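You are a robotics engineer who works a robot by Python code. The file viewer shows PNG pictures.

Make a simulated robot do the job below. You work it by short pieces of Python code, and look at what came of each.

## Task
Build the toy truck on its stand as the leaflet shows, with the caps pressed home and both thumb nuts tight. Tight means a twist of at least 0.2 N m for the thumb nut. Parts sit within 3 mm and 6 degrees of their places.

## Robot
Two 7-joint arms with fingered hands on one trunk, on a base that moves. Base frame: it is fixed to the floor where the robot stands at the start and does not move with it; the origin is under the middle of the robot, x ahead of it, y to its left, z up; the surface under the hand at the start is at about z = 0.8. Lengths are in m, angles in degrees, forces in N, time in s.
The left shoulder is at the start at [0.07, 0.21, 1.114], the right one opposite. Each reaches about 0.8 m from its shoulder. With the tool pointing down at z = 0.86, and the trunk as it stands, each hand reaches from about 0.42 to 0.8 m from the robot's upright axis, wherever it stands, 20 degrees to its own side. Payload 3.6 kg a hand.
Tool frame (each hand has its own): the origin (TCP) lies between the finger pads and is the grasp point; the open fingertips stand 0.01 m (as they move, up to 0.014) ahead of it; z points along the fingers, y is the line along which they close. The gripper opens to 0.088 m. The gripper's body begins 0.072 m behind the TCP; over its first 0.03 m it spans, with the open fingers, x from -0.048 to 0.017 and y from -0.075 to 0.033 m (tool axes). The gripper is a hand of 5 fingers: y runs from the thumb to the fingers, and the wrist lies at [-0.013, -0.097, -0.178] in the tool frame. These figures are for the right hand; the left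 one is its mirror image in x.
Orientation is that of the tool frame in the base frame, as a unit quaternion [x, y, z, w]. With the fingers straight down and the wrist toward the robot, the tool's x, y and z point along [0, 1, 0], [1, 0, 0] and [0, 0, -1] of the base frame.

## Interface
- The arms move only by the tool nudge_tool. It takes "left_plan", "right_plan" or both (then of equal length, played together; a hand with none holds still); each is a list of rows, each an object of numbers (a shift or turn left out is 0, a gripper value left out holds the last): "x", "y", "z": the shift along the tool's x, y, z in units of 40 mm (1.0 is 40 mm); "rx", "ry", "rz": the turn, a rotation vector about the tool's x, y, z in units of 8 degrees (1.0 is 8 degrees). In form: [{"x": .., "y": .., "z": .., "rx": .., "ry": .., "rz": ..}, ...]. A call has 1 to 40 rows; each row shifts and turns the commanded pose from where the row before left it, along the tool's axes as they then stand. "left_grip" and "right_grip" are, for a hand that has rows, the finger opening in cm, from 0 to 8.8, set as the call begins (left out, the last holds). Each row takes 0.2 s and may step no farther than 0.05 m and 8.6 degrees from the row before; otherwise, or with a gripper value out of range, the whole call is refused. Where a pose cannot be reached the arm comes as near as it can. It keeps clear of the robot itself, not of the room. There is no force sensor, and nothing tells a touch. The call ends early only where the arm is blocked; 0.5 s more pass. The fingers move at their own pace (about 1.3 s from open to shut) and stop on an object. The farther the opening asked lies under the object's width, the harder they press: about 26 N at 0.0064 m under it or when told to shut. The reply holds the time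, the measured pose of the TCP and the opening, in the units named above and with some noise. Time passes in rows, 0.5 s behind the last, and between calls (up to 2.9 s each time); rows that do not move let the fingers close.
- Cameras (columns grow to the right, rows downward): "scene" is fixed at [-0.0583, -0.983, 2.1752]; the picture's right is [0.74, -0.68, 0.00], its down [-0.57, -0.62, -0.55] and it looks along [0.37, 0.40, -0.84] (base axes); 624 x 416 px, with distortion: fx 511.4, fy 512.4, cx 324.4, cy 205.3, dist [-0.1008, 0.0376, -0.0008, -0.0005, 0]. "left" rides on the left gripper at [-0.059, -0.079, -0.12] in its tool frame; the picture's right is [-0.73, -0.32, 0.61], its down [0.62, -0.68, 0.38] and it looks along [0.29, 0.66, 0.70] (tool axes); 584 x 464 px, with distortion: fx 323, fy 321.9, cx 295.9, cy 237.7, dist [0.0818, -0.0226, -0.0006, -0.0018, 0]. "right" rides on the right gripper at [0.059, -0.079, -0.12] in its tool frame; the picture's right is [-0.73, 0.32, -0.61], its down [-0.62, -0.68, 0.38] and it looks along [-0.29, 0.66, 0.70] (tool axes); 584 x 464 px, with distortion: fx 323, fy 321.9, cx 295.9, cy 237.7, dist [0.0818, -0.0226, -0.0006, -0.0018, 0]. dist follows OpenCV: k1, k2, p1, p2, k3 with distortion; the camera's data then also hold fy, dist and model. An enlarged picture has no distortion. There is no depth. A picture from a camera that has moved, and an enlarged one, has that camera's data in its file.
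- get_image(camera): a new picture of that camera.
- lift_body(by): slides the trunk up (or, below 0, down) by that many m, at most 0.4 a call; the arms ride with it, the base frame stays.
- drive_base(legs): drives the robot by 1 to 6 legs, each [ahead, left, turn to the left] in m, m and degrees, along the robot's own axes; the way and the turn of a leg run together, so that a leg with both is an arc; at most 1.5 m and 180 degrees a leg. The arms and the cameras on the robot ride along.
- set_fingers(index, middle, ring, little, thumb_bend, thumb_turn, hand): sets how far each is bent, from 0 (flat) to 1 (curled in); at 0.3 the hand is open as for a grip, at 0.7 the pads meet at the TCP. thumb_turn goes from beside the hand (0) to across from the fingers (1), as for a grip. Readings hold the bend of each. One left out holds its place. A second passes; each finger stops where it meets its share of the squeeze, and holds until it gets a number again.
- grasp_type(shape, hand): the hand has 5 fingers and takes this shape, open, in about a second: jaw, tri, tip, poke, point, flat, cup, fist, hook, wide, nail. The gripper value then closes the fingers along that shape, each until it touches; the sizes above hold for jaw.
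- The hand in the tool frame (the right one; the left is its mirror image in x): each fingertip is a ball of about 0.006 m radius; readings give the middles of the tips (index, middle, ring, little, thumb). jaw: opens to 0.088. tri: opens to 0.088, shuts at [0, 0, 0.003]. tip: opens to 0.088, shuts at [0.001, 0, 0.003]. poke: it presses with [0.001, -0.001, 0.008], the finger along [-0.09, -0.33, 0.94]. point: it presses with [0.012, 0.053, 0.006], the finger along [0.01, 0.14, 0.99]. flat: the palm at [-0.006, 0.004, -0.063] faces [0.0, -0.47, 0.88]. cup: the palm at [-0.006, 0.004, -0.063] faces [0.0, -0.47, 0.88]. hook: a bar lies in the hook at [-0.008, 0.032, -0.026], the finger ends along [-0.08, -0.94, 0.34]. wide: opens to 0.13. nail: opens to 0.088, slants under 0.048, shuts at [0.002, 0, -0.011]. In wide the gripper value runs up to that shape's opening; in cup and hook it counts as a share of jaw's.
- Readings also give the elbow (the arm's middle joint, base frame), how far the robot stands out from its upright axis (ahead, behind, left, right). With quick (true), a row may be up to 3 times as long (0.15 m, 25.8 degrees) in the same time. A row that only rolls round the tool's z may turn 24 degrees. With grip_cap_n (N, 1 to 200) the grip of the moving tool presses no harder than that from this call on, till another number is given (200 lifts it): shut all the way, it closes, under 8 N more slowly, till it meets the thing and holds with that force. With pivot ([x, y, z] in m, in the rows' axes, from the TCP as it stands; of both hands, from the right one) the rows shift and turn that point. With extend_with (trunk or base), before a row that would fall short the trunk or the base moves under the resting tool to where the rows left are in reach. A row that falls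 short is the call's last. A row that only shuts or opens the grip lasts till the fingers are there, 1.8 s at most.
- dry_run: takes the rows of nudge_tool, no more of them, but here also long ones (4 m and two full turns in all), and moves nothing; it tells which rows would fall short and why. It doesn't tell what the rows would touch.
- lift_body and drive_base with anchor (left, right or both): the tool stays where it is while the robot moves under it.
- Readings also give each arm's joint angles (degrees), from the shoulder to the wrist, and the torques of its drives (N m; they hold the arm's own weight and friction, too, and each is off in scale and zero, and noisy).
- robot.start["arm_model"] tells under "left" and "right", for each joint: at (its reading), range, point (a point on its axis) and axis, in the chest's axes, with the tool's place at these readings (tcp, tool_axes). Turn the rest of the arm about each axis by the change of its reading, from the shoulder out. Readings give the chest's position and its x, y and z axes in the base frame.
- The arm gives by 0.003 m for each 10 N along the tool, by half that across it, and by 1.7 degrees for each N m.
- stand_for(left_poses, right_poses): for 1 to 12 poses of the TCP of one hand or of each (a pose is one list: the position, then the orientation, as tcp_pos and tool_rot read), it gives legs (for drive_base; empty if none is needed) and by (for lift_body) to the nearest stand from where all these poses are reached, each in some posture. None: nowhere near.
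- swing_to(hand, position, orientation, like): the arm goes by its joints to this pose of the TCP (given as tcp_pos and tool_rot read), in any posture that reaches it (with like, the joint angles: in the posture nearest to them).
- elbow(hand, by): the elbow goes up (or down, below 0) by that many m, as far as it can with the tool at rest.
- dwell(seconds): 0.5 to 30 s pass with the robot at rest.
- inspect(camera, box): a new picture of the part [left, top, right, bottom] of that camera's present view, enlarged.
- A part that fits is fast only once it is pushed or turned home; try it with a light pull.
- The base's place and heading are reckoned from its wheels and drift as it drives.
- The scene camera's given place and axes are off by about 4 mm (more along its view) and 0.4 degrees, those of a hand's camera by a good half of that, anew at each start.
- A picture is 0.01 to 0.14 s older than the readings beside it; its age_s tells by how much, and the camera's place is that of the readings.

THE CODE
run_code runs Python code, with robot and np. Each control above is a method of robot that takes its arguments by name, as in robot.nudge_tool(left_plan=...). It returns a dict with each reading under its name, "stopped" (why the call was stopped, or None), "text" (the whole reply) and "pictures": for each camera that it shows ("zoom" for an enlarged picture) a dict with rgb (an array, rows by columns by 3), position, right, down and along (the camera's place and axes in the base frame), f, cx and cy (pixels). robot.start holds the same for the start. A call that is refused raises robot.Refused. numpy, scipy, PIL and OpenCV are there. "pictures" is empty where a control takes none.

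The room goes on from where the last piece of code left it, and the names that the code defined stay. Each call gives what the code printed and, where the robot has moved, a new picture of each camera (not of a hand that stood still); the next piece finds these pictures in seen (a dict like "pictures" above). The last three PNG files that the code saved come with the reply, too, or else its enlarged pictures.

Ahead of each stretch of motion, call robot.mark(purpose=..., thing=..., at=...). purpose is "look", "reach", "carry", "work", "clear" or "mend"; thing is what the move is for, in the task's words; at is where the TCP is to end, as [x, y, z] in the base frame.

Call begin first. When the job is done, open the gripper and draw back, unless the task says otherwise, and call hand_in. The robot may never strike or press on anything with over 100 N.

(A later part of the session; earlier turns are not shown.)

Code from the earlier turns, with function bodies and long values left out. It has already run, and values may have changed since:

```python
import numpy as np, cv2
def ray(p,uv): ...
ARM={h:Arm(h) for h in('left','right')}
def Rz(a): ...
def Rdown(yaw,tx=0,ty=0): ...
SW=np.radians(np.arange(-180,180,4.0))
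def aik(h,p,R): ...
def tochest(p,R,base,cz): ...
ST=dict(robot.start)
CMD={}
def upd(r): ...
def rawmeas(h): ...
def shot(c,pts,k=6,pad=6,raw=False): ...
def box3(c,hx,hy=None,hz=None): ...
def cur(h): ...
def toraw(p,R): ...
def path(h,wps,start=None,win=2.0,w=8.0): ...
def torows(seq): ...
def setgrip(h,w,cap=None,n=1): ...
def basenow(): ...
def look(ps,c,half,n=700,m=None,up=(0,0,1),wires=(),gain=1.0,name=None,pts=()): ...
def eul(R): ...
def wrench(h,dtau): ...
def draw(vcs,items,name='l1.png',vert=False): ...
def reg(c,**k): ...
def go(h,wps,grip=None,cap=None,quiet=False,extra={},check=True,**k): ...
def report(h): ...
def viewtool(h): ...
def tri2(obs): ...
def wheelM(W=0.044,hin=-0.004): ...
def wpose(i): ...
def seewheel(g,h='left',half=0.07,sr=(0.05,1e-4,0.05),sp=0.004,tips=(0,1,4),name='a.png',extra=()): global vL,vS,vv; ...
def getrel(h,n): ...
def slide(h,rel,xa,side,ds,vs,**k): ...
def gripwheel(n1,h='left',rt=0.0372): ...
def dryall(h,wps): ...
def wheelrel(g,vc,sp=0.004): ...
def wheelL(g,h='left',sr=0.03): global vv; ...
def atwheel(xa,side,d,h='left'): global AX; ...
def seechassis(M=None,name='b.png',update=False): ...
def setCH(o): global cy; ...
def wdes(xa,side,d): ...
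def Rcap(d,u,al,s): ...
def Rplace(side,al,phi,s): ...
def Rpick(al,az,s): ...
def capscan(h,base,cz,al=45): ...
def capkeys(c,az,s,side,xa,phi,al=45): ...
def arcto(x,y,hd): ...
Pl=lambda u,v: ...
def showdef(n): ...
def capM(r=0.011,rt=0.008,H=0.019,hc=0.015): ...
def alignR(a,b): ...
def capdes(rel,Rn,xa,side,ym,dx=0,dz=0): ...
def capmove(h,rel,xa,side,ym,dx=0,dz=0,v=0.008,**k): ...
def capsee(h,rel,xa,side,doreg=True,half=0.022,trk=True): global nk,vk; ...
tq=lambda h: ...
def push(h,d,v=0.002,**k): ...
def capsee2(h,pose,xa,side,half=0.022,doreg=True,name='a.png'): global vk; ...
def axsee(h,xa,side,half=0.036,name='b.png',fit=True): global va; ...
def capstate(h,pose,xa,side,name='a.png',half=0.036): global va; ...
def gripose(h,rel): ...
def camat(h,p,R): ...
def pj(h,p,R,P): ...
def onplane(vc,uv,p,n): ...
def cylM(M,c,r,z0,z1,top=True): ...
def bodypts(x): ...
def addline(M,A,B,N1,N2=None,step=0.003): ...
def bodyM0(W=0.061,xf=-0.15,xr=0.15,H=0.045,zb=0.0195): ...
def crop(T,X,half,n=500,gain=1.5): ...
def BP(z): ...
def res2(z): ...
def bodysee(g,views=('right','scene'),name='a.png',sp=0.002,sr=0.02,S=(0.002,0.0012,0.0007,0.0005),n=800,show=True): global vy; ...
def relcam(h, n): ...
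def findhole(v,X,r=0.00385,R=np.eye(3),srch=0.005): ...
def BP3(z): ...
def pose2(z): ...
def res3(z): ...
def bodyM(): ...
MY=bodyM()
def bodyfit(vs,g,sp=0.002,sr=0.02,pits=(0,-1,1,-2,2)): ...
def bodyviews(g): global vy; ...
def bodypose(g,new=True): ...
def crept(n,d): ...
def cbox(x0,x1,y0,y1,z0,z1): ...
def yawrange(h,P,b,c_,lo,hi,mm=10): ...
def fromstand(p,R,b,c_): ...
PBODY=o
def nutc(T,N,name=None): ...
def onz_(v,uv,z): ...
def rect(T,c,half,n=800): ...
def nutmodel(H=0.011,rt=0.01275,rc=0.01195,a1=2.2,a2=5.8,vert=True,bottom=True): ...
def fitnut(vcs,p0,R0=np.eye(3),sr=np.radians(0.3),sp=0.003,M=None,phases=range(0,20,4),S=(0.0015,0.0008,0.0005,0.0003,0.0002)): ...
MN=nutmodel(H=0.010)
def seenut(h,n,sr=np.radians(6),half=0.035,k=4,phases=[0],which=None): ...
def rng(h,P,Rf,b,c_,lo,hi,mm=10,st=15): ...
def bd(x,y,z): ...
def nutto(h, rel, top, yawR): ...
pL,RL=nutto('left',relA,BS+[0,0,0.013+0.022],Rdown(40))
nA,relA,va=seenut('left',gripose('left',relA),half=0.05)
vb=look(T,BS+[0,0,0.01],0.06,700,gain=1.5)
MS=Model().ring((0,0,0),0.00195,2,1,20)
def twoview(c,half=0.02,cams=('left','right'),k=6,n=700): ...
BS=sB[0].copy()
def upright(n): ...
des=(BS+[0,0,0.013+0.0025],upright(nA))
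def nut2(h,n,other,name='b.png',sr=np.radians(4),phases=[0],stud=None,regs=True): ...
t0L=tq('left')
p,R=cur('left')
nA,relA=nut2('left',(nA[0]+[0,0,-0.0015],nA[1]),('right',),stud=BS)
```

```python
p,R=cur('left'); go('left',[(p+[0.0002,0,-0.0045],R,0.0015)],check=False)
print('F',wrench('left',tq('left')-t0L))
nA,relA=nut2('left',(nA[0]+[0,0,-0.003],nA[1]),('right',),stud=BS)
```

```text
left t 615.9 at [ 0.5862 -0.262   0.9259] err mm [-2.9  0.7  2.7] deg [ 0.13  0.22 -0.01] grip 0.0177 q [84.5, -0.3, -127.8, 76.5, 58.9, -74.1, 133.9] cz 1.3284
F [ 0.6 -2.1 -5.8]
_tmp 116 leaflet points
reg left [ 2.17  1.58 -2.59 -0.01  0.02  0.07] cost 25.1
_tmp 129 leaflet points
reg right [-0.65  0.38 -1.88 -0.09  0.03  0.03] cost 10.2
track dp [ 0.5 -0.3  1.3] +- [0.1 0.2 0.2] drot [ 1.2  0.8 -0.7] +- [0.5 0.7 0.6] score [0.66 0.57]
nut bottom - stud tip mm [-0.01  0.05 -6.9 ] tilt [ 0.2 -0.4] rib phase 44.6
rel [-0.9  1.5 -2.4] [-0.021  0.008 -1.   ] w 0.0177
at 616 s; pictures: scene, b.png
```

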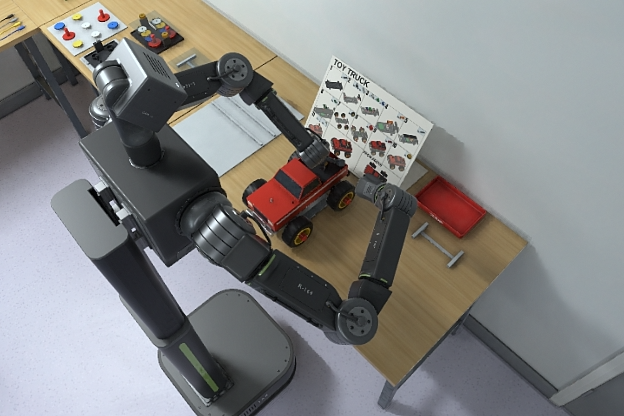

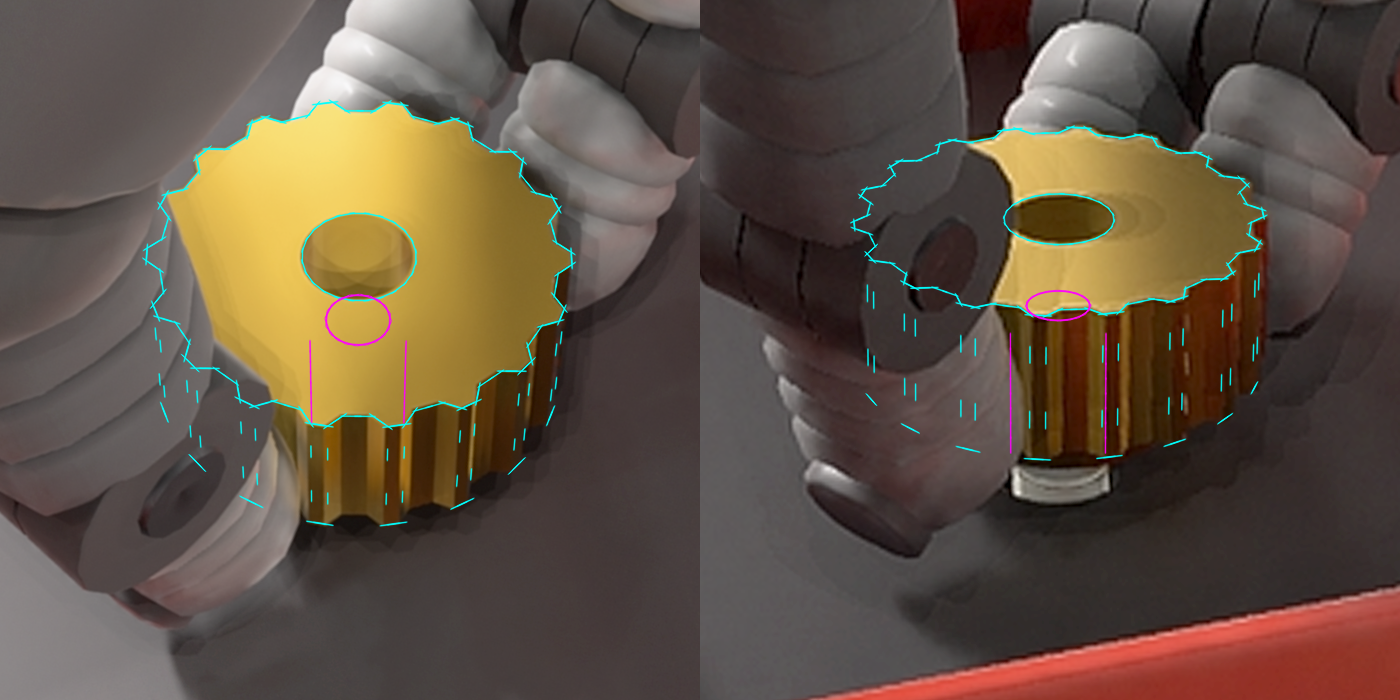

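```python
def turn(h,n,ang,dz=0.0,dxy=(0,0),w=8.0,**k):
    p,R=cur(h); c=p+(n[0]-viewtool(h)); m=max(1,int(np.ceil(abs(ang)/20)))
    wp=[(c+Rz(-ang*i/m)@(p-c)+np.array([dxy[0],dxy[1],dz])*i/m,Rz(-ang*i/m)@R,0.02,w) for i in range(1,m+1)]
    return go(h,wp,win=1.0,**k)
print((cur('left')[0]-viewtool('left'))*1e3)
turn('left',nA,80,dz=0.0008)
print('tq',tq('left'))
nA1,relA=nut2('left',(nA[0]+[0,0,-0.0003],Rz(-80)@nA[1]),('right',),stud=BS,phases=[0,5,10,15])
print((cur('left')[0]-viewtool('left'))*1e3)
```

```text
[ 2.0256  2.6502 -3.1055]
left t 619.0 at [ 0.587  -0.2607  0.9255] err mm [-3.3  0.1  1.5] deg [ 0.19 -0.03 -0.15] grip 0.0169 q [86.3, 19.4, -129.1, 86.5, 39.8, -22.4, 70.0] cz 1.3317
tq [16.59  1.5   1.07 -0.47 -0.01 -0.42 -0.28]
_tmp 78 leaflet points
reg left [ 0.49  0.5   0.52 -0.08  0.05  0.05] cost 4.7
_tmp 125 leaflet points
reg right [-1.07  0.46 -1.06 -0.1   0.05  0.09] cost 9.5
track dp [-0.1  0.5 -0.1] +- [0.1 0.1 0.1] drot [0.3 0.2 1.3] +- [0.4 0.5 0.5] score [0.64 0.82]
nut bottom - stud tip mm [-0.    0.55 -7.29] tilt [-0.1 -0.6] rib phase -34.1
rel [-1.7  2.4 -2.5] [-0.023  0.015 -1.   ] w 0.0169
[ 2.2656  1.0413 -1.791 ]
at 619 s; pictures: scene, left, b.png
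```

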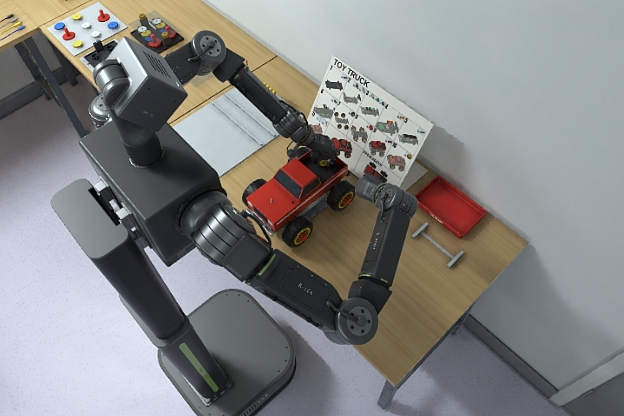

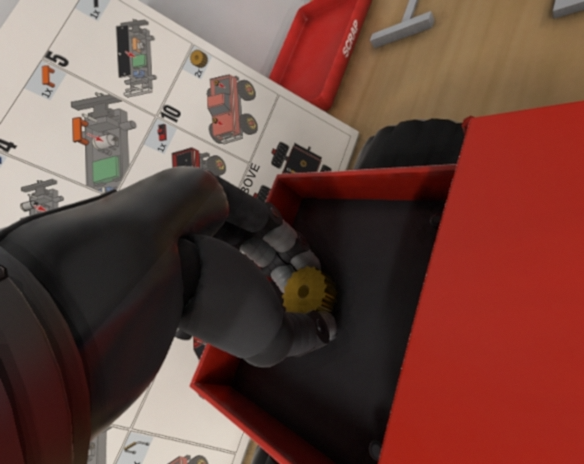

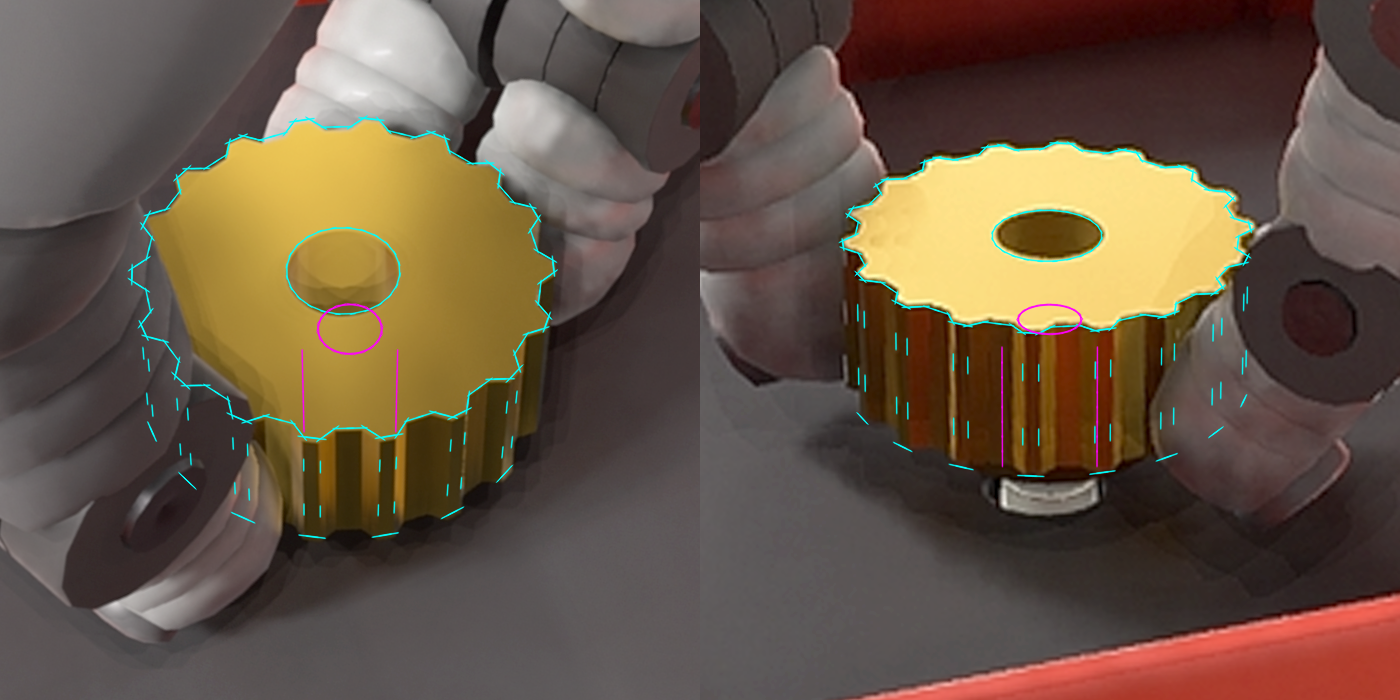

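```python
nA=nA1; TA=80
turn('left',nA,80,dz=0.0,dxy=(0.0003,-0.0008)); TA+=80
print('tq',tq('left'))
nA,relA=nut2('left',(nA[0]+[0,0,-0.0004],Rz(-80)@nA[1]),('right',),stud=BS,phases=[0,5,10,15])
print((cur('left')[0]-viewtool('left'))*1e3, ST["left joints allow a turn about the tool's z of"])
```

```text
left t 622.0 at [ 0.5901 -0.2622  0.926 ] err mm [-3.8  1.   2. ] deg [0.15 0.46 0.07] grip 0.0171 q [75.6, 1.3, -124.5, 31.1, -25.8, 68.8, 69.9] cz 1.3301
tq [21.23  0.99  1.39 -3.89 -0.4  -0.75 -0.3 ]
_tmp 35 leaflet points
reg left [-0.38  1.62 -0.11 -0.09 -0.03 -0.03] cost 7.0
_tmp 122 leaflet points
reg right [-0.92 -0.02 -1.3  -0.06  0.    0.04] cost 7.0
track dp [-0.3  0.3  1. ] +- [0.1 0.1 0.2] drot [0.4 0.3 3.5] +- [0.8 0.9 0.6] score [0.65 0.22]
nut bottom - stud tip mm [-0.27  0.84 -6.65] tilt [-0.4 -0.4] rib phase -95.7
rel [-3.7  2.7 -2.1] [-0.015  0.02  -1.   ] w 0.0171
[ 0.9408  0.5896 -2.7949] [0.0, -60.0]
at 622 s; pictures: scene, left, b.png
```

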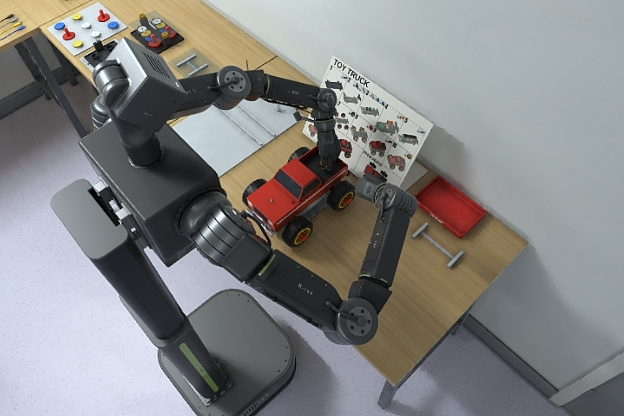

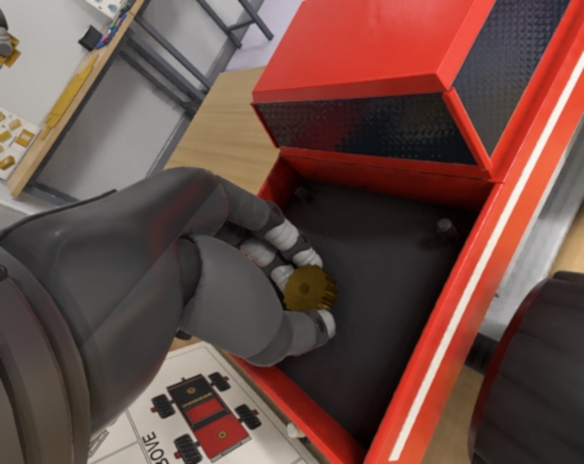

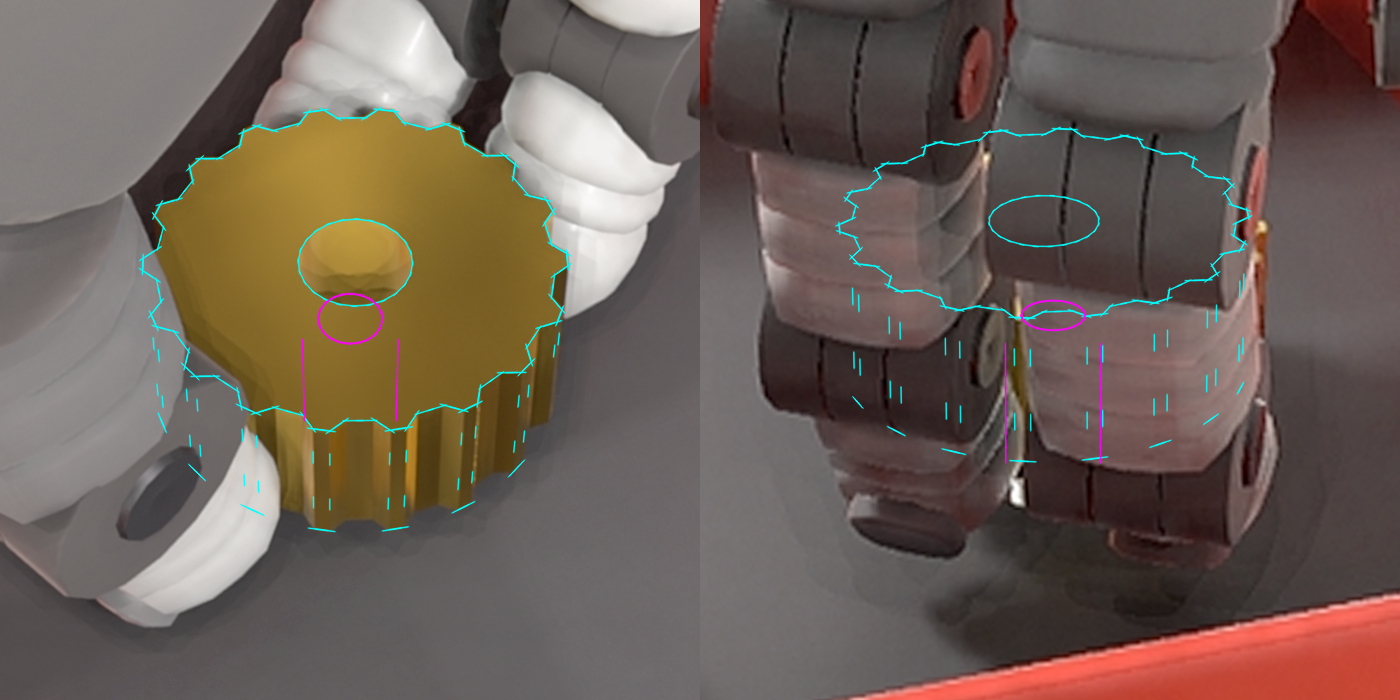

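```python
pT=np.array([0.586,-0.2681,0.9574])-RL@np.array([-2.1,1.2,-1.5])*1e-3
for nm,a,b in (('DIP',(512,275),(478,172)),('PIP',(563,152),(508,45)),('thumb IP',(272,442),(300,230))):
    X,e=tri2([(va,a),(vb,b)]); print(nm,(RL.T@(X-pT)*1e3).round(1),e)
T=shot('right',box3(BS+[0,0,0.02],0.07,0.07,0.05),k=6); v=look(T,BS+[0,0,0.02],0.075,1000,gain=1.5); draw([v],[(MY,*PBODY)],'a.png')
```

```text
DIP [-14.7  25.   -4.5] [np.float64(0.2), np.float64(0.2)]
PIP [-17.5  28.6 -26.8] [np.float64(0.3), np.float64(0.3)]
thumb IP [ -8.4 -23.2 -12. ] [np.float64(0.4), np.float64(0.4)]
at 622 s; pictures: a.png
```

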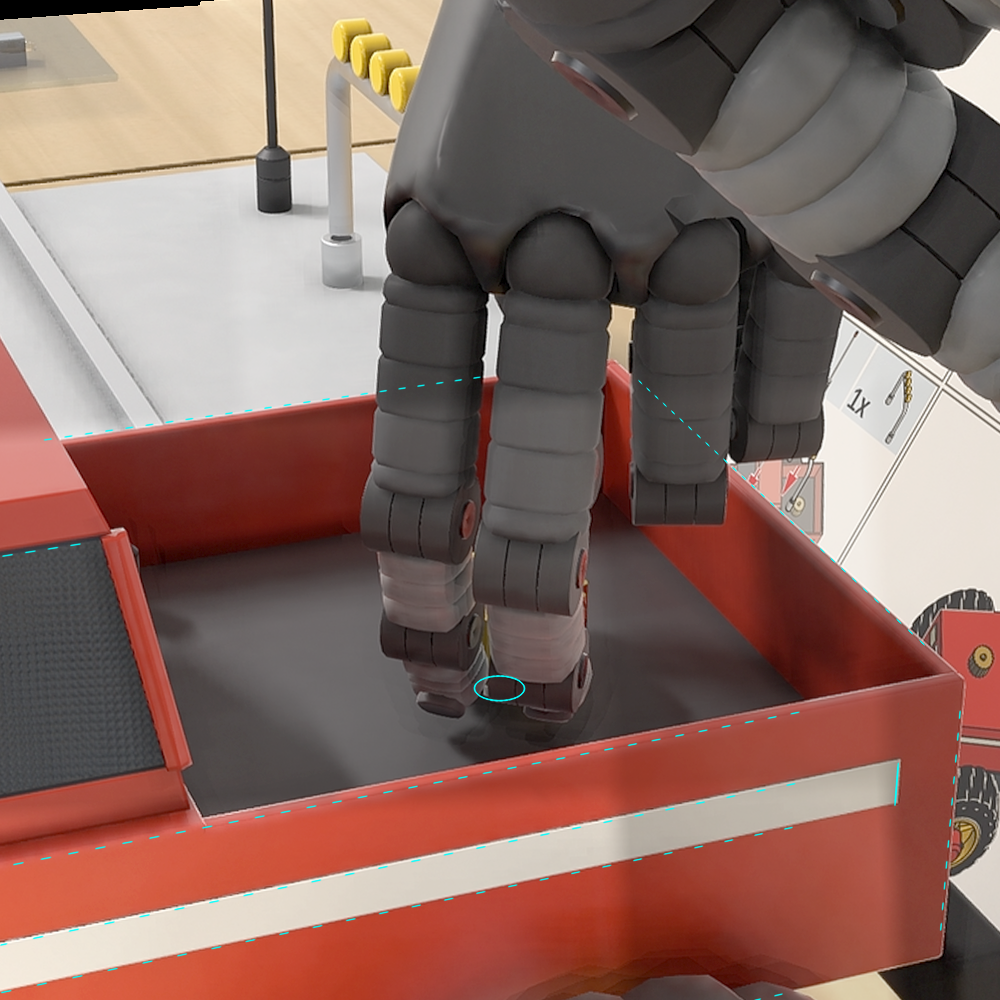

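```python
OFFL={40:(2.0,2.65,-0.7),-40:(2.3,1.0,-0.7),-120:(0.9,0.6,-0.7)}
def offy(D,yaw):
    k=sorted(D); return np.array([np.interp(yaw,k,[D[a][i] for a in k]) for i in range(3)])*1e-3
RELT={'left':np.array([-0.0012,0.0014,-0.0005]),'right':np.array([0.0005,0.0014,-0.0005])}
def hpn(h,S,D,yaw,ztop,up=0.0):
    R=Rdown(yaw); return np.r_[S[:2],ztop+up]-R@RELT[h]+offy(D,yaw),R
def backstroke(h,S,D,y0,y1,ztop,wopen=0.030,up=0.012):
    setgrip(h,wopen)
    ys=np.linspace(y0,y1,9); us=[0,up,up,up,up,up,up,up*0.7,0]
    wp=[(*hpn(h,S,D,y,ztop,u),0.008,8.4) for y,u in zip(ys[1:],us[1:])]
    go(h,wp,win=1.0)
ZT=0.9279
backstroke('left',BS,OFFL,-120,40,ZT)
nA,relA=nut2('left',(np.r_[BS[:2],ZT],Rz(-114)),('right',),stud=BS,phases=[0,5,10,15],sr=np.radians(2))
print((cur('left')[0]-viewtool('left'))*1e3,tq('left'))
```

```text
left t 624.4 at [ 0.5924 -0.2633  0.9243] err mm [-1.5 -0.1  0.3] deg [0.2  0.21 0.18] grip 0.0296 q [75.8, 1.6, -124.6, 31.9, -25.8, 68.2, 70.0] cz 1.3307
  tips [[-0.0069, 0.0208, 0.0049], [0.0066, 0.0204, 0.0039], [0.0215, -0.0059, -0.0462], [0.0298, -0.0072, -0.0522], [0.0006, -0.0203, 0.0026]] bend [0.56, 0.56, 0.95, 0.96, 0.56, 1.0]
left t 630.3 at [ 0.5863 -0.261   0.9273] err mm [-2.6  1.4  0.6] deg [ 0.2   0.16 -0.1 ] grip 0.0296 q [81.0, 2.3, -121.9, 76.5, 54.7, -77.8, 130.4] cz 1.3327
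_tmp 114 leaflet points
reg left [ 2.04 -0.07 -1.96  0.04 -0.01  0.07] cost 17.1
_tmp 128 leaflet points
reg right [-1.25  0.57 -2.23 -0.08  0.03  0.08] cost 15.6
track dp [-0.   0.2  0.5] +- [0.1 0.2 0.2] drot [ 0.1 -0.7  7.1] +- [0.5 0.7 0.6] score [0.85 0.56]
nut bottom - stud tip mm [ 0.11  0.21 -7.26] tilt [-0.7 -0.1] rib phase -96.9
rel [-2.9  2.1 -0.6] [ 0.006 -0.011 -1.   ] w 0.0296
[ 3.6799  1.5945 -1.0486] [18.18 -1.14  3.72 -1.01 -0.31 -0.31 -0.09]
at 630 s; pictures: scene, left, b.png
```

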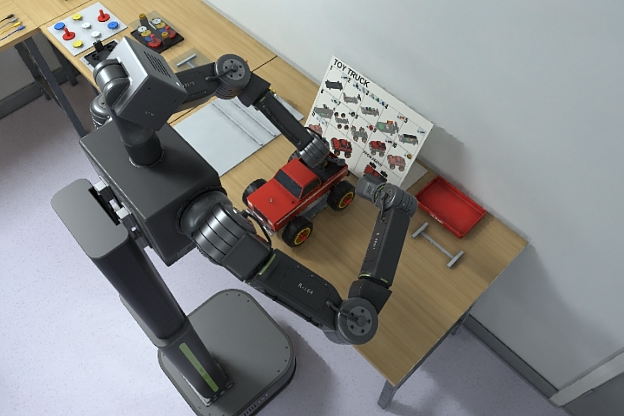

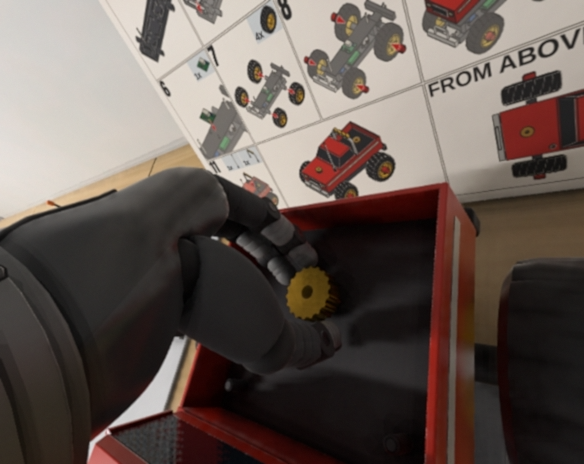

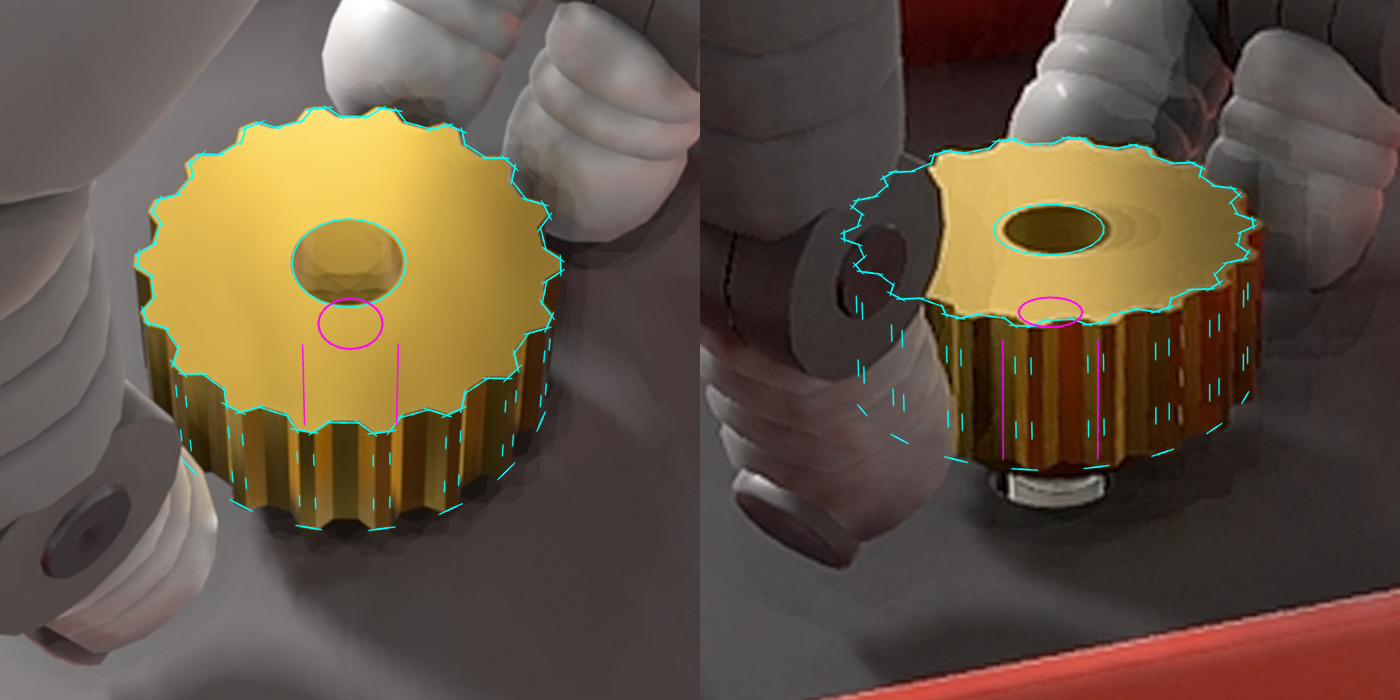

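```python
OFFL={40:(3.2,1.8,-0.9),-40:(1.8,1.0,-0.7),-120:(-0.3,0.6,-0.7)}
def rowsgo(h,wps,grip,cap=None,quick=False,win=1.0,pre=1):
    # one call: first a still row for the fingers, then the path
    seq=path(h,wps,win=win); rows=[{'x':0}]*pre+torows(seq); assert len(rows)<=40,len(rows)
    a={h+'_plan':rows,h+'_grip':grip*100}
    if cap is not None: a['grip_cap_n']=cap
    if quick: a['quick']=True
    r=upd(robot.nudge_tool(**a)); CMD[h]=seq[-1]
    sh=[l for l in r['text'].split('\n') if 'short' in l or 'blocked' in l]
    if r['stopped'] or sh:
        report(h); CMD[h]=rawmeas(h); print(sh); raise RuntimeError('stopped')
    report(h); return r
def fwdstroke(h,S,D,y0,y1,ztop,cap=10,pitch=0.001,w=8.4):
    ys=np.linspace(y0,y1,9)
    wp=[(*hpn(h,S,D,y,ztop-pitch*(y0-y)/360),0.008,w) for y in ys[1:]]
    return rowsgo(h,wp,0.0,cap)
def ownnut(h,top,name=None,phases=[0,5,10,15],R0=np.eye(3)):
    T=shot(h,box3(top,0.025),k=4); v=look(T,top-[0,0,0.004],0.02,700,gain=1.5)
    n=fitnut([v],top,R0,sr=np.radians(1),phases=phases); rel=getrel(h,n)
    ph=np.degrees(np.arctan2(n[1][1,0],n[1][0,0]))%20
    print('  rel',(rel[0]*1e3).round(1),'phase',round(ph,1),'w',ST[h+'_grip_width'],'tq',tq(h))
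    draw([v],[(MN,*n)],name or 'b.png'); return n,rel,v
ZT=0.9282
fwdstroke('left',BS,OFFL,40,-120,ZT); ZT-=0.00044; TA+=160
n,rel,v=ownnut('left',np.r_[BS[:2],ZT])
```

```text
left t 636.0 at [ 0.5889 -0.2646  0.9268] err mm [-1.3 -0.8  0.2] deg [0.06 0.22 0.09] grip 0.0172 q [77.0, 4.4, -122.2, 38.5, -29.3, 64.7, 72.2] cz 1.3308
track dp [-0.9 -0.5 -0.4] +- [0.4 1.9 2.2] drot [ 0.1 -0.1 -0.3] +- [1.7 1.7 2. ] score [0.17]
  rel [ 0.5  1.9 -0.7] phase 19.7 w 0.0172 tq [20.97  0.81  1.62 -1.63  0.05  0.5   0.01]
at 636 s; pictures: scene, left, b.png
```

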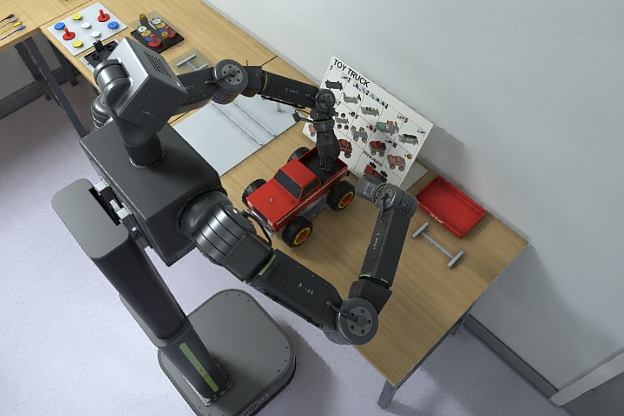

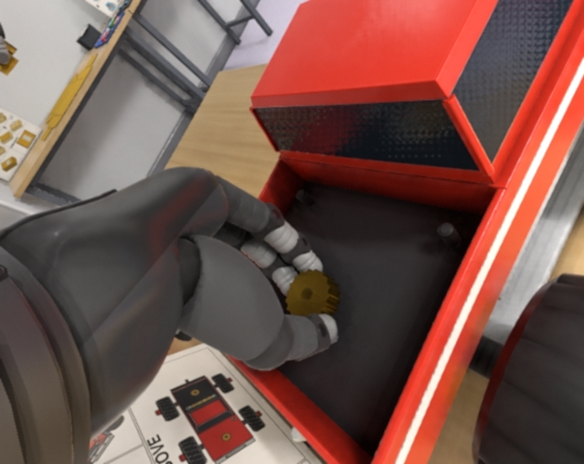

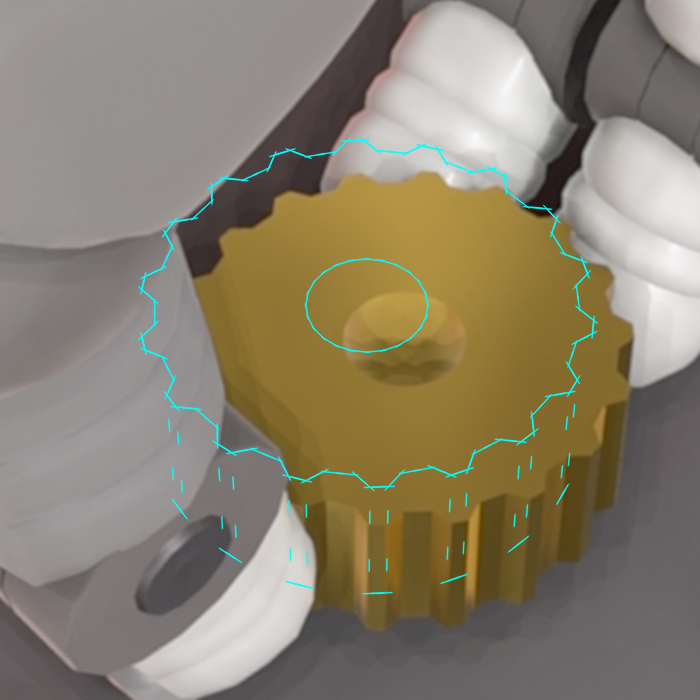

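```python
def ownnut(h,top,name=None,phases=[0,5,10,15],R0=np.eye(3)):
    T=shot(h,box3(top,0.03),k=4); v=look(T,top-[0,0,0.004],0.022,700,gain=1.5)
    uv,s=findhole(v,top,r=0.0034,srch=0.006); d=ray(v,uv); d/=np.linalg.norm(d); X=v['position']+d*((top-v['position'])@d)
    n=fitnut([v],X,R0,sr=np.radians(0.5),phases=phases); rel=getrel(h,n)
    ph=np.degrees(np.arctan2(n[1][1,0],n[1][0,0]))%20
    print('  rel',(rel[0]*1e3).round(1),'phase',round(ph,1),'w',ST[h+'_grip_width'],'tq',tq(h))
    draw([v],[(MN,*n)],name or 'b.png'); return n,rel,v
n,rel,v=ownnut('left',np.r_[BS[:2],ZT]); print(ST['left_fingertips'])
```

```text
track dp [-0.1  0.8  0.8] +- [0.1 0.8 1. ] drot [ 0.  -0.1  4.5] +- [0.8 0.8 0.7] score [0.61]
  rel [-2.7  1.  -0.8] phase 9.5 w 0.0172 tq [20.97  0.81  1.62 -1.63  0.05  0.5   0.01]
[[-0.0072, 0.0141, 0.0028], [0.0072, 0.0133, 0.0034], [0.0213, -0.003, -0.0551], [0.0307, -0.0044, -0.0589], [0.0008, -0.0169, 0.002]]
at 636 s; pictures: b.png
```

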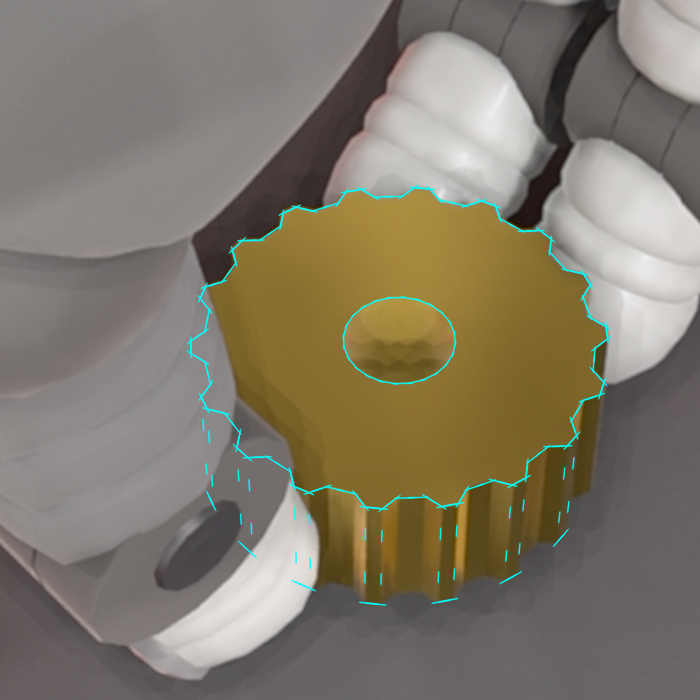

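```python
def backstroke(h,S,D,y0,y1,ztop,wopen=0.030,up=0.014,w=12.0):
    ys=np.linspace(y0,y1,9); us=[0,up*0.8,up,up,up,up,up,up*0.8,0]; ws=[0,8,w,w,w,w,w,w,7]
    wp=[(*hpn(h,S,D,y,ztop,u),0.008,ww) for y,u,ww in zip(ys[1:],us[1:],ws[1:])]
    return rowsgo(h,wp,wopen,quick=True,win=1.5)
backstroke('left',BS,OFFL,-120,40,ZT)
nA,relA=nut2('left',(np.r_[BS[:2],ZT],Rz(9.5)),('right',),stud=BS,phases=[0,5,10,15],sr=np.radians(2))
print((cur('left')[0]-viewtool('left'))*1e3,tq('left'))
```

```text
left t 641.7 at [ 0.5868 -0.2625  0.9266] err mm [-3.3  0.8  0.2] deg [ 0.26  0.01 -0.2 ] grip 0.031 q [79.4, 2.8, -119.7, 75.9, 52.8, -79.3, 129.1] cz 1.3299
_tmp 113 leaflet points
reg left [ 1.43  0.68 -0.89  0.    0.02  0.05] cost 6.7
_tmp 130 leaflet points
reg right [-1.26  0.56 -2.24 -0.08  0.03  0.09] cost 15.8
track dp [-0.5  0.3  0.3] +- [0.1 0.2 0.2] drot [ 0.4 -0.  -0.1] +- [0.4 0.6 0.5] score [0.86 0.65]
nut bottom - stud tip mm [-0.51  0.42 -7.58] tilt [-0.  -0.4] rib phase 9.4
rel [ 0.4  2.2 -2.4] [-0.005 -0.005 -1.   ] w 0.031
[3.3316 3.2306 0.6813] [17.98 -0.71  3.46 -0.99 -0.31 -0.46 -0.05]
at 642 s; pictures: scene, left, b.png
```

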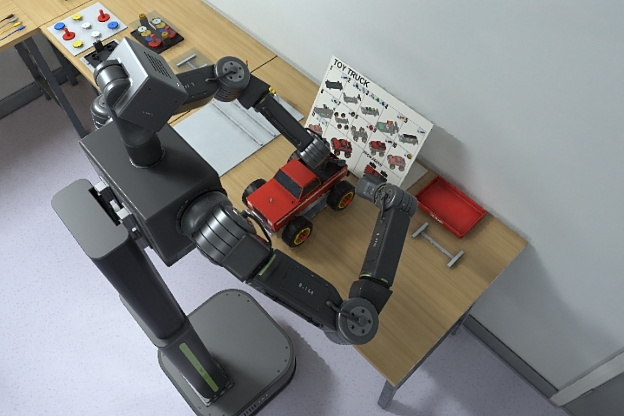

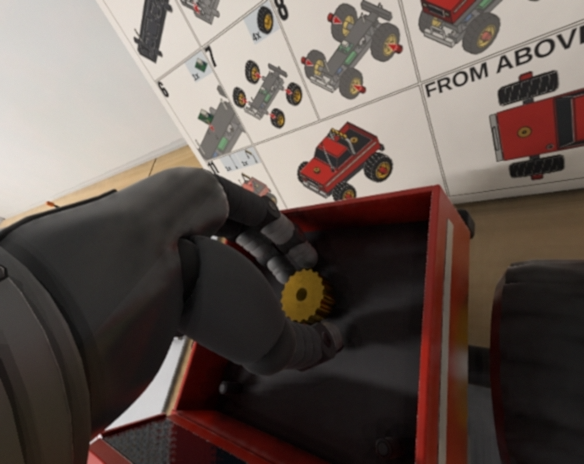

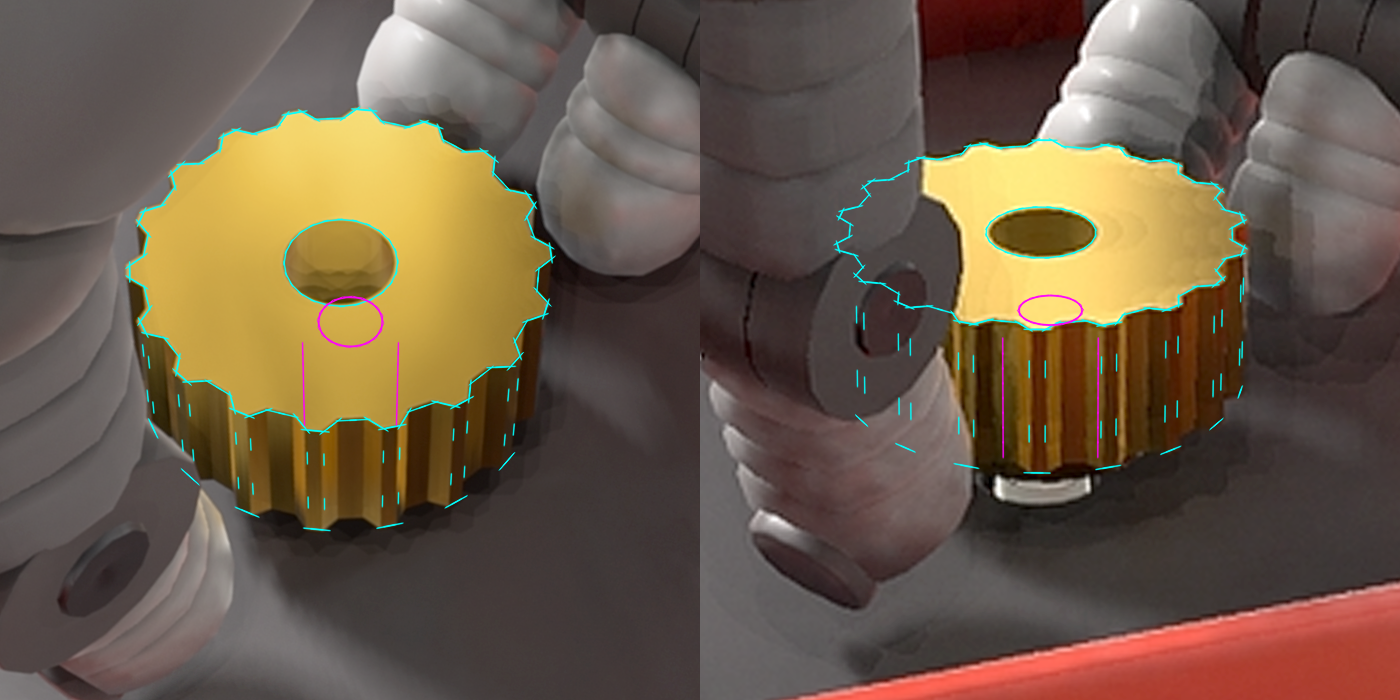

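```python
import io,contextlib
def quiet(f,*a,**k):
    s=io.StringIO()
    with contextlib.redirect_stdout(s): r=f(*a,**k)
    return r
def phase(n): return np.degrees(np.arctan2(n[1][1,0],n[1][0,0]))%20
RELT['left']=np.array([-0.0012,0.0014,0.0003]); OFFL[40]=(3.2,2.4,-0.3)
ZT=nA[0][2]
def cycleL(cap=10):
    global ZT,TA,nA,relA
    ph0=phase(nA); z0=nA[0][2]
    quiet(fwdstroke,'left',BS,OFFL,40,-120,ZT,cap); ZT-=0.0004; TA+=160
    n,rel,v=quiet(ownnut,'left',np.r_[BS[:2],ZT]); w=ST['left_grip_width']; t=tq('left')
    print('stroke end: rel',(rel[0]*1e3).round(1),'creep',round((phase(n)-ph0+5)%20-5,1),'w',w,'tq',t)
    quiet(backstroke,'left',BS,OFFL,-120,40,ZT)
    nA,relA=quiet(nut2,'left',(np.r_[BS[:2],ZT],n[1]),('right',),stud=BS,phases=[0,7,14],sr=np.radians(1.5))
    print('  t',ST['t'],'nut',((nA[0]-BS-[0,0,0.013])*1e3).round(2),'dz',round((nA[0][2]-z0)*1e3,2),'phase change in return',round((phase(nA)-phase(n)+10)%20-10,1),'rel',(relA[0]*1e3).round(1),'off',((cur('left')[0]-viewtool('left'))*1e3).round(1))
    ZT=0.5*(ZT+nA[0][2]); return (nA[0][2]-z0)*1e3
for i in range(3):
    dz=cycleL()
    if np.linalg.norm(nA[0][:2]-BS[:2])>0.002 or np.linalg.norm(relA[0]-RELT['left'])>0.004: print('check'); break
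```

```text
stroke end: rel [ 8.1  0.7 -2.2] creep 2.4 w 0.0179 tq [22.27 -1.23  3.14 -2.16  0.44 -0.23 -0.23]
Traceback (most recent call last):
  File "code332", line 15, in cycleL
    quiet(backstroke,'left',BS,OFFL,-120,40,ZT)
    ~~~~~^^^^^^^^^^^^^^^^^^^^^^^^^^^^^^^^^^^^^^
  File "code332", line 4, in quiet
    with contextlib.redirect_stdout(s): r=f(*a,**k)
                                          ~^^^^^^^^
  File "code331", line 4, in backstroke
    return rowsgo(h,wp,wopen,quick=True,win=1.5)
  File "code329", line 11, in rowsgo
    report(h); CMD[h]=rawmeas(h); print(sh); raise RuntimeError('stopped')
                                             ^^^^^^^^^^^^^^^^^^^^^^^^^^^^^
RuntimeError: stopped
at 652 s; pictures: scene, left, b.png
```

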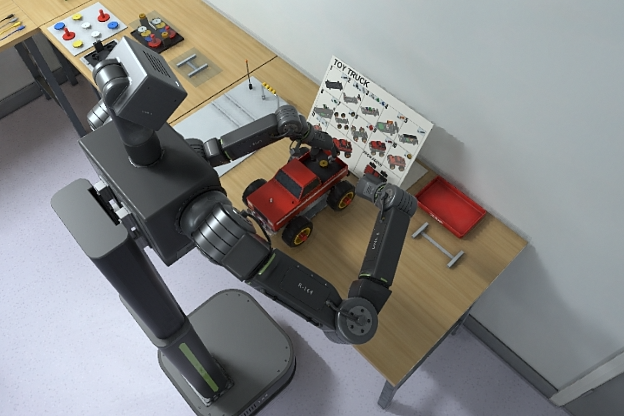

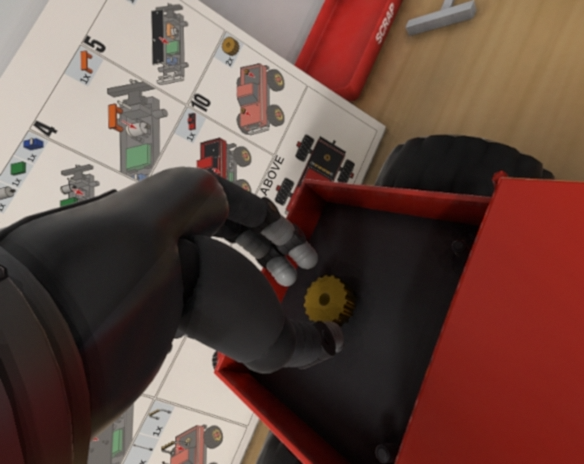

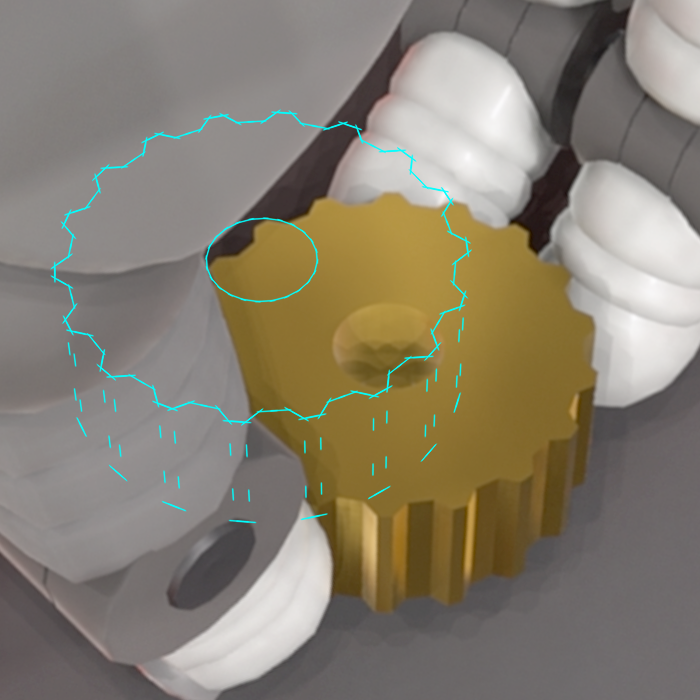

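```python
print(ST['text'][:1500]); print(ST['left_joint angles'],ST['left_elbow'],cur('left')[0],eul(cur('left')[1]))
print([ (j['range']) for j in robot.start['arm_model']['left']['joints']] if 'joints' in robot.start['arm_model']['left'] else robot.start['arm_model']['left'].keys())
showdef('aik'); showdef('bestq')
```

```text
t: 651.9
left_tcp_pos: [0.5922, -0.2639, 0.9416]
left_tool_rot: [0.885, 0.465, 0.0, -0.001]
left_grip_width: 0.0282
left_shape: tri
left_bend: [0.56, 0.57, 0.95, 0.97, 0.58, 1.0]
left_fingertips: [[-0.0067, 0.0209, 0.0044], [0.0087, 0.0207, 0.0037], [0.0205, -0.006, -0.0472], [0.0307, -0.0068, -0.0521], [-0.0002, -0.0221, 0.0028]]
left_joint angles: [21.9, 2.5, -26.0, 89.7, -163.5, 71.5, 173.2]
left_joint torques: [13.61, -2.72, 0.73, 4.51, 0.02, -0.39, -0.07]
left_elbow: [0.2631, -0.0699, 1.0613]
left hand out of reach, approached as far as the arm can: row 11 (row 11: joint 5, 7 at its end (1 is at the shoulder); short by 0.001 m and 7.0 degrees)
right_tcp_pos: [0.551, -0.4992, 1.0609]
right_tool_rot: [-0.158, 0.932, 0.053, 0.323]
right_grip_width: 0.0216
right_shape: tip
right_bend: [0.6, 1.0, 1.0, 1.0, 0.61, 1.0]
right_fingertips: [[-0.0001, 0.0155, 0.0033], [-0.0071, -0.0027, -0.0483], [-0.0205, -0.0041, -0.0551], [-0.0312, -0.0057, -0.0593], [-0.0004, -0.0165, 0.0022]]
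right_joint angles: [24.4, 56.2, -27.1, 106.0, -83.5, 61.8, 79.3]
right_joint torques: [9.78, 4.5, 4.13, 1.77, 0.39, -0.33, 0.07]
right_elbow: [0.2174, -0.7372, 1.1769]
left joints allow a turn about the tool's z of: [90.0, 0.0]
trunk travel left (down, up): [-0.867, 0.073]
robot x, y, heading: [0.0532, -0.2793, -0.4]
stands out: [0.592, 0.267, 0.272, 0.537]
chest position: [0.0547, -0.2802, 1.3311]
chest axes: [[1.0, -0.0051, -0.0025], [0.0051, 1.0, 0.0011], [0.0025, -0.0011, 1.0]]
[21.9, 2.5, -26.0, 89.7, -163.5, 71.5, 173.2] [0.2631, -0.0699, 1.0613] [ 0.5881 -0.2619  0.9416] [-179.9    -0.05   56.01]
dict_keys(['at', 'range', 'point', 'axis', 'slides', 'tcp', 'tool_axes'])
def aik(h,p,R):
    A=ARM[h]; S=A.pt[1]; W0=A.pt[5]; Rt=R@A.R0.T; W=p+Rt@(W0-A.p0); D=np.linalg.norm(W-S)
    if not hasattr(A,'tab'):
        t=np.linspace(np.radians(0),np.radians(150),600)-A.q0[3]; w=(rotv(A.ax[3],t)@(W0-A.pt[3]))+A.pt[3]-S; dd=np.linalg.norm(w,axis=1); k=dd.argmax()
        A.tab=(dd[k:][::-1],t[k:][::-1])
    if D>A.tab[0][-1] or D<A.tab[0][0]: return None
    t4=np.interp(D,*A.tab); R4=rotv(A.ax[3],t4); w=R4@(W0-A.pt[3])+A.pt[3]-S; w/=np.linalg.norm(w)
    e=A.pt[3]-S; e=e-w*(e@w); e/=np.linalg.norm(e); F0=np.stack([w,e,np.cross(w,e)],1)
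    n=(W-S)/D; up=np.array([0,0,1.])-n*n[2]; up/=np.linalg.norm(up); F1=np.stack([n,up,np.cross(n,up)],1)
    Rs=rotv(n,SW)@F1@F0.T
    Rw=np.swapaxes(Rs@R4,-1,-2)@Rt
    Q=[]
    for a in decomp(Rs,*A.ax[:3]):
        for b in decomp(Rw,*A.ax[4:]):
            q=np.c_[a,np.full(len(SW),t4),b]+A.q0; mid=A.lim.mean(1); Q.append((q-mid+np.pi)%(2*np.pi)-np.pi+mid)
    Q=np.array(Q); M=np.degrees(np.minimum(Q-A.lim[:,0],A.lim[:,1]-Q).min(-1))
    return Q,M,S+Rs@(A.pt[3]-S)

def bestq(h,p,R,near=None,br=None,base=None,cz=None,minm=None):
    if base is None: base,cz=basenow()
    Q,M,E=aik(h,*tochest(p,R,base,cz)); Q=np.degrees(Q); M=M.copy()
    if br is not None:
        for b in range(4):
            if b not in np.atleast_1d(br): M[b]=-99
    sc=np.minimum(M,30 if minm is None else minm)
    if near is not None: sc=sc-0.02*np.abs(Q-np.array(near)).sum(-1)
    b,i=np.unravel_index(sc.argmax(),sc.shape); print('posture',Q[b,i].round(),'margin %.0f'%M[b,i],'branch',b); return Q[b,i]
at 652 s; pictures: none, as the robot has not moved
```

```python
print(np.degrees(ARM['left'].lim).round())
robot.mark(purpose='mend',thing='left elbow, for turning the thumb nut',at=[float(v) for v in ST['left_tcp_pos']])
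p,R=cur('left'); b_,c_=basenow()
Q,M,E=aik('left',*tochest(p,R,b_,c_))
for b in range(4):
    for i in range(0,len(SW),max(1,len(SW)//24)):
        if M[b,i]>-3: print(b,round(np.degrees(SW[i])),np.degrees(Q[b,i]).round(),round(M[b,i]),'elbow z',round(E[i][2]+c_,3))
```

```text
[[ -66.  170.]
 [ -23.  147.]
 [-147.  147.]
 [   2.  144.]
 [-164.  164.]
 [ -81.   81.]
 [-172.  172.]]
2 -168 [  21.    2.  -25.   91. -164.   72.  173.] -1 elbow z 1.055
2 -144 [  31.   16.  -44.   91. -154.   66. -170.] 2 elbow z 1.084
2 -132 [  37.   21.  -55.   91. -149.   62. -161.] 11 elbow z 1.108
2 -120 [  45.   26.  -66.   91. -146.   57. -153.] 18 elbow z 1.137
2 -108 [  54.   28.  -79.   91. -142.   52. -144.] 22 elbow z 1.169
2 -96 [  63.   29.  -92.   91. -140.   47. -135.] 24 elbow z 1.204
2 -84 [  73.   27. -105.   91. -139.   41. -125.] 25 elbow z 1.24
2 -72 [  81.   24. -118.   91. -139.   35. -115.] 25 elbow z 1.275
2 -60 [  89.   20. -129.   91. -141.   30. -102.] 18 elbow z 1.308
2 -48 [  95.   14. -140.   91. -147.   24.  -86.] 7 elbow z 1.337
2 -36 [ 100.    7. -149.   91. -158.   20.  -66.] -2 elbow z 1.361
3 -180 [ 18.  -6. -16.  91.  10. -74. -16.] 7 elbow z 1.051
3 -168 [ 21.   2. -25.  91.  16. -72.  -7.] 9 elbow z 1.055
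3 -156 [ 25.   9. -34.  91.  21. -70.   2.] 11 elbow z 1.066
3 -144 [ 31.  16. -44.  91.  26. -66.  10.] 15 elbow z 1.084
3 -132 [ 37.  21. -55.  91.  31. -62.  19.] 19 elbow z 1.108
3 -120 [ 45.  26. -66.  91.  34. -57.  28.] 24 elbow z 1.137
3 -108 [ 54.  28. -79.  91.  38. -52.  36.] 29 elbow z 1.169
3 -96 [ 63.  29. -92.  91.  40. -47.  45.] 34 elbow z 1.204
3 -84 [  73.   27. -105.   91.   41.  -41.   55.] 40 elbow z 1.24
3 -72 [  81.   24. -118.   91.   41.  -35.   65.] 29 elbow z 1.275
3 -60 [  89.   20. -129.   91.   39.  -30.   78.] 18 elbow z 1.308
3 -48 [  95.   14. -140.   91.   33.  -24.   94.] 7 elbow z 1.337
3 -36 [ 100.    7. -149.   91.   22.  -20.  114.] -2 elbow z 1.361
3 156 [ 16. -22.   0.  91.  -2. -76. -34.] 1 elbow z 1.066
3 168 [ 16. -14.  -8.  91.   4. -75. -25.] 6 elbow z 1.055
at 652 s; pictures: none, as the robot has not moved
```

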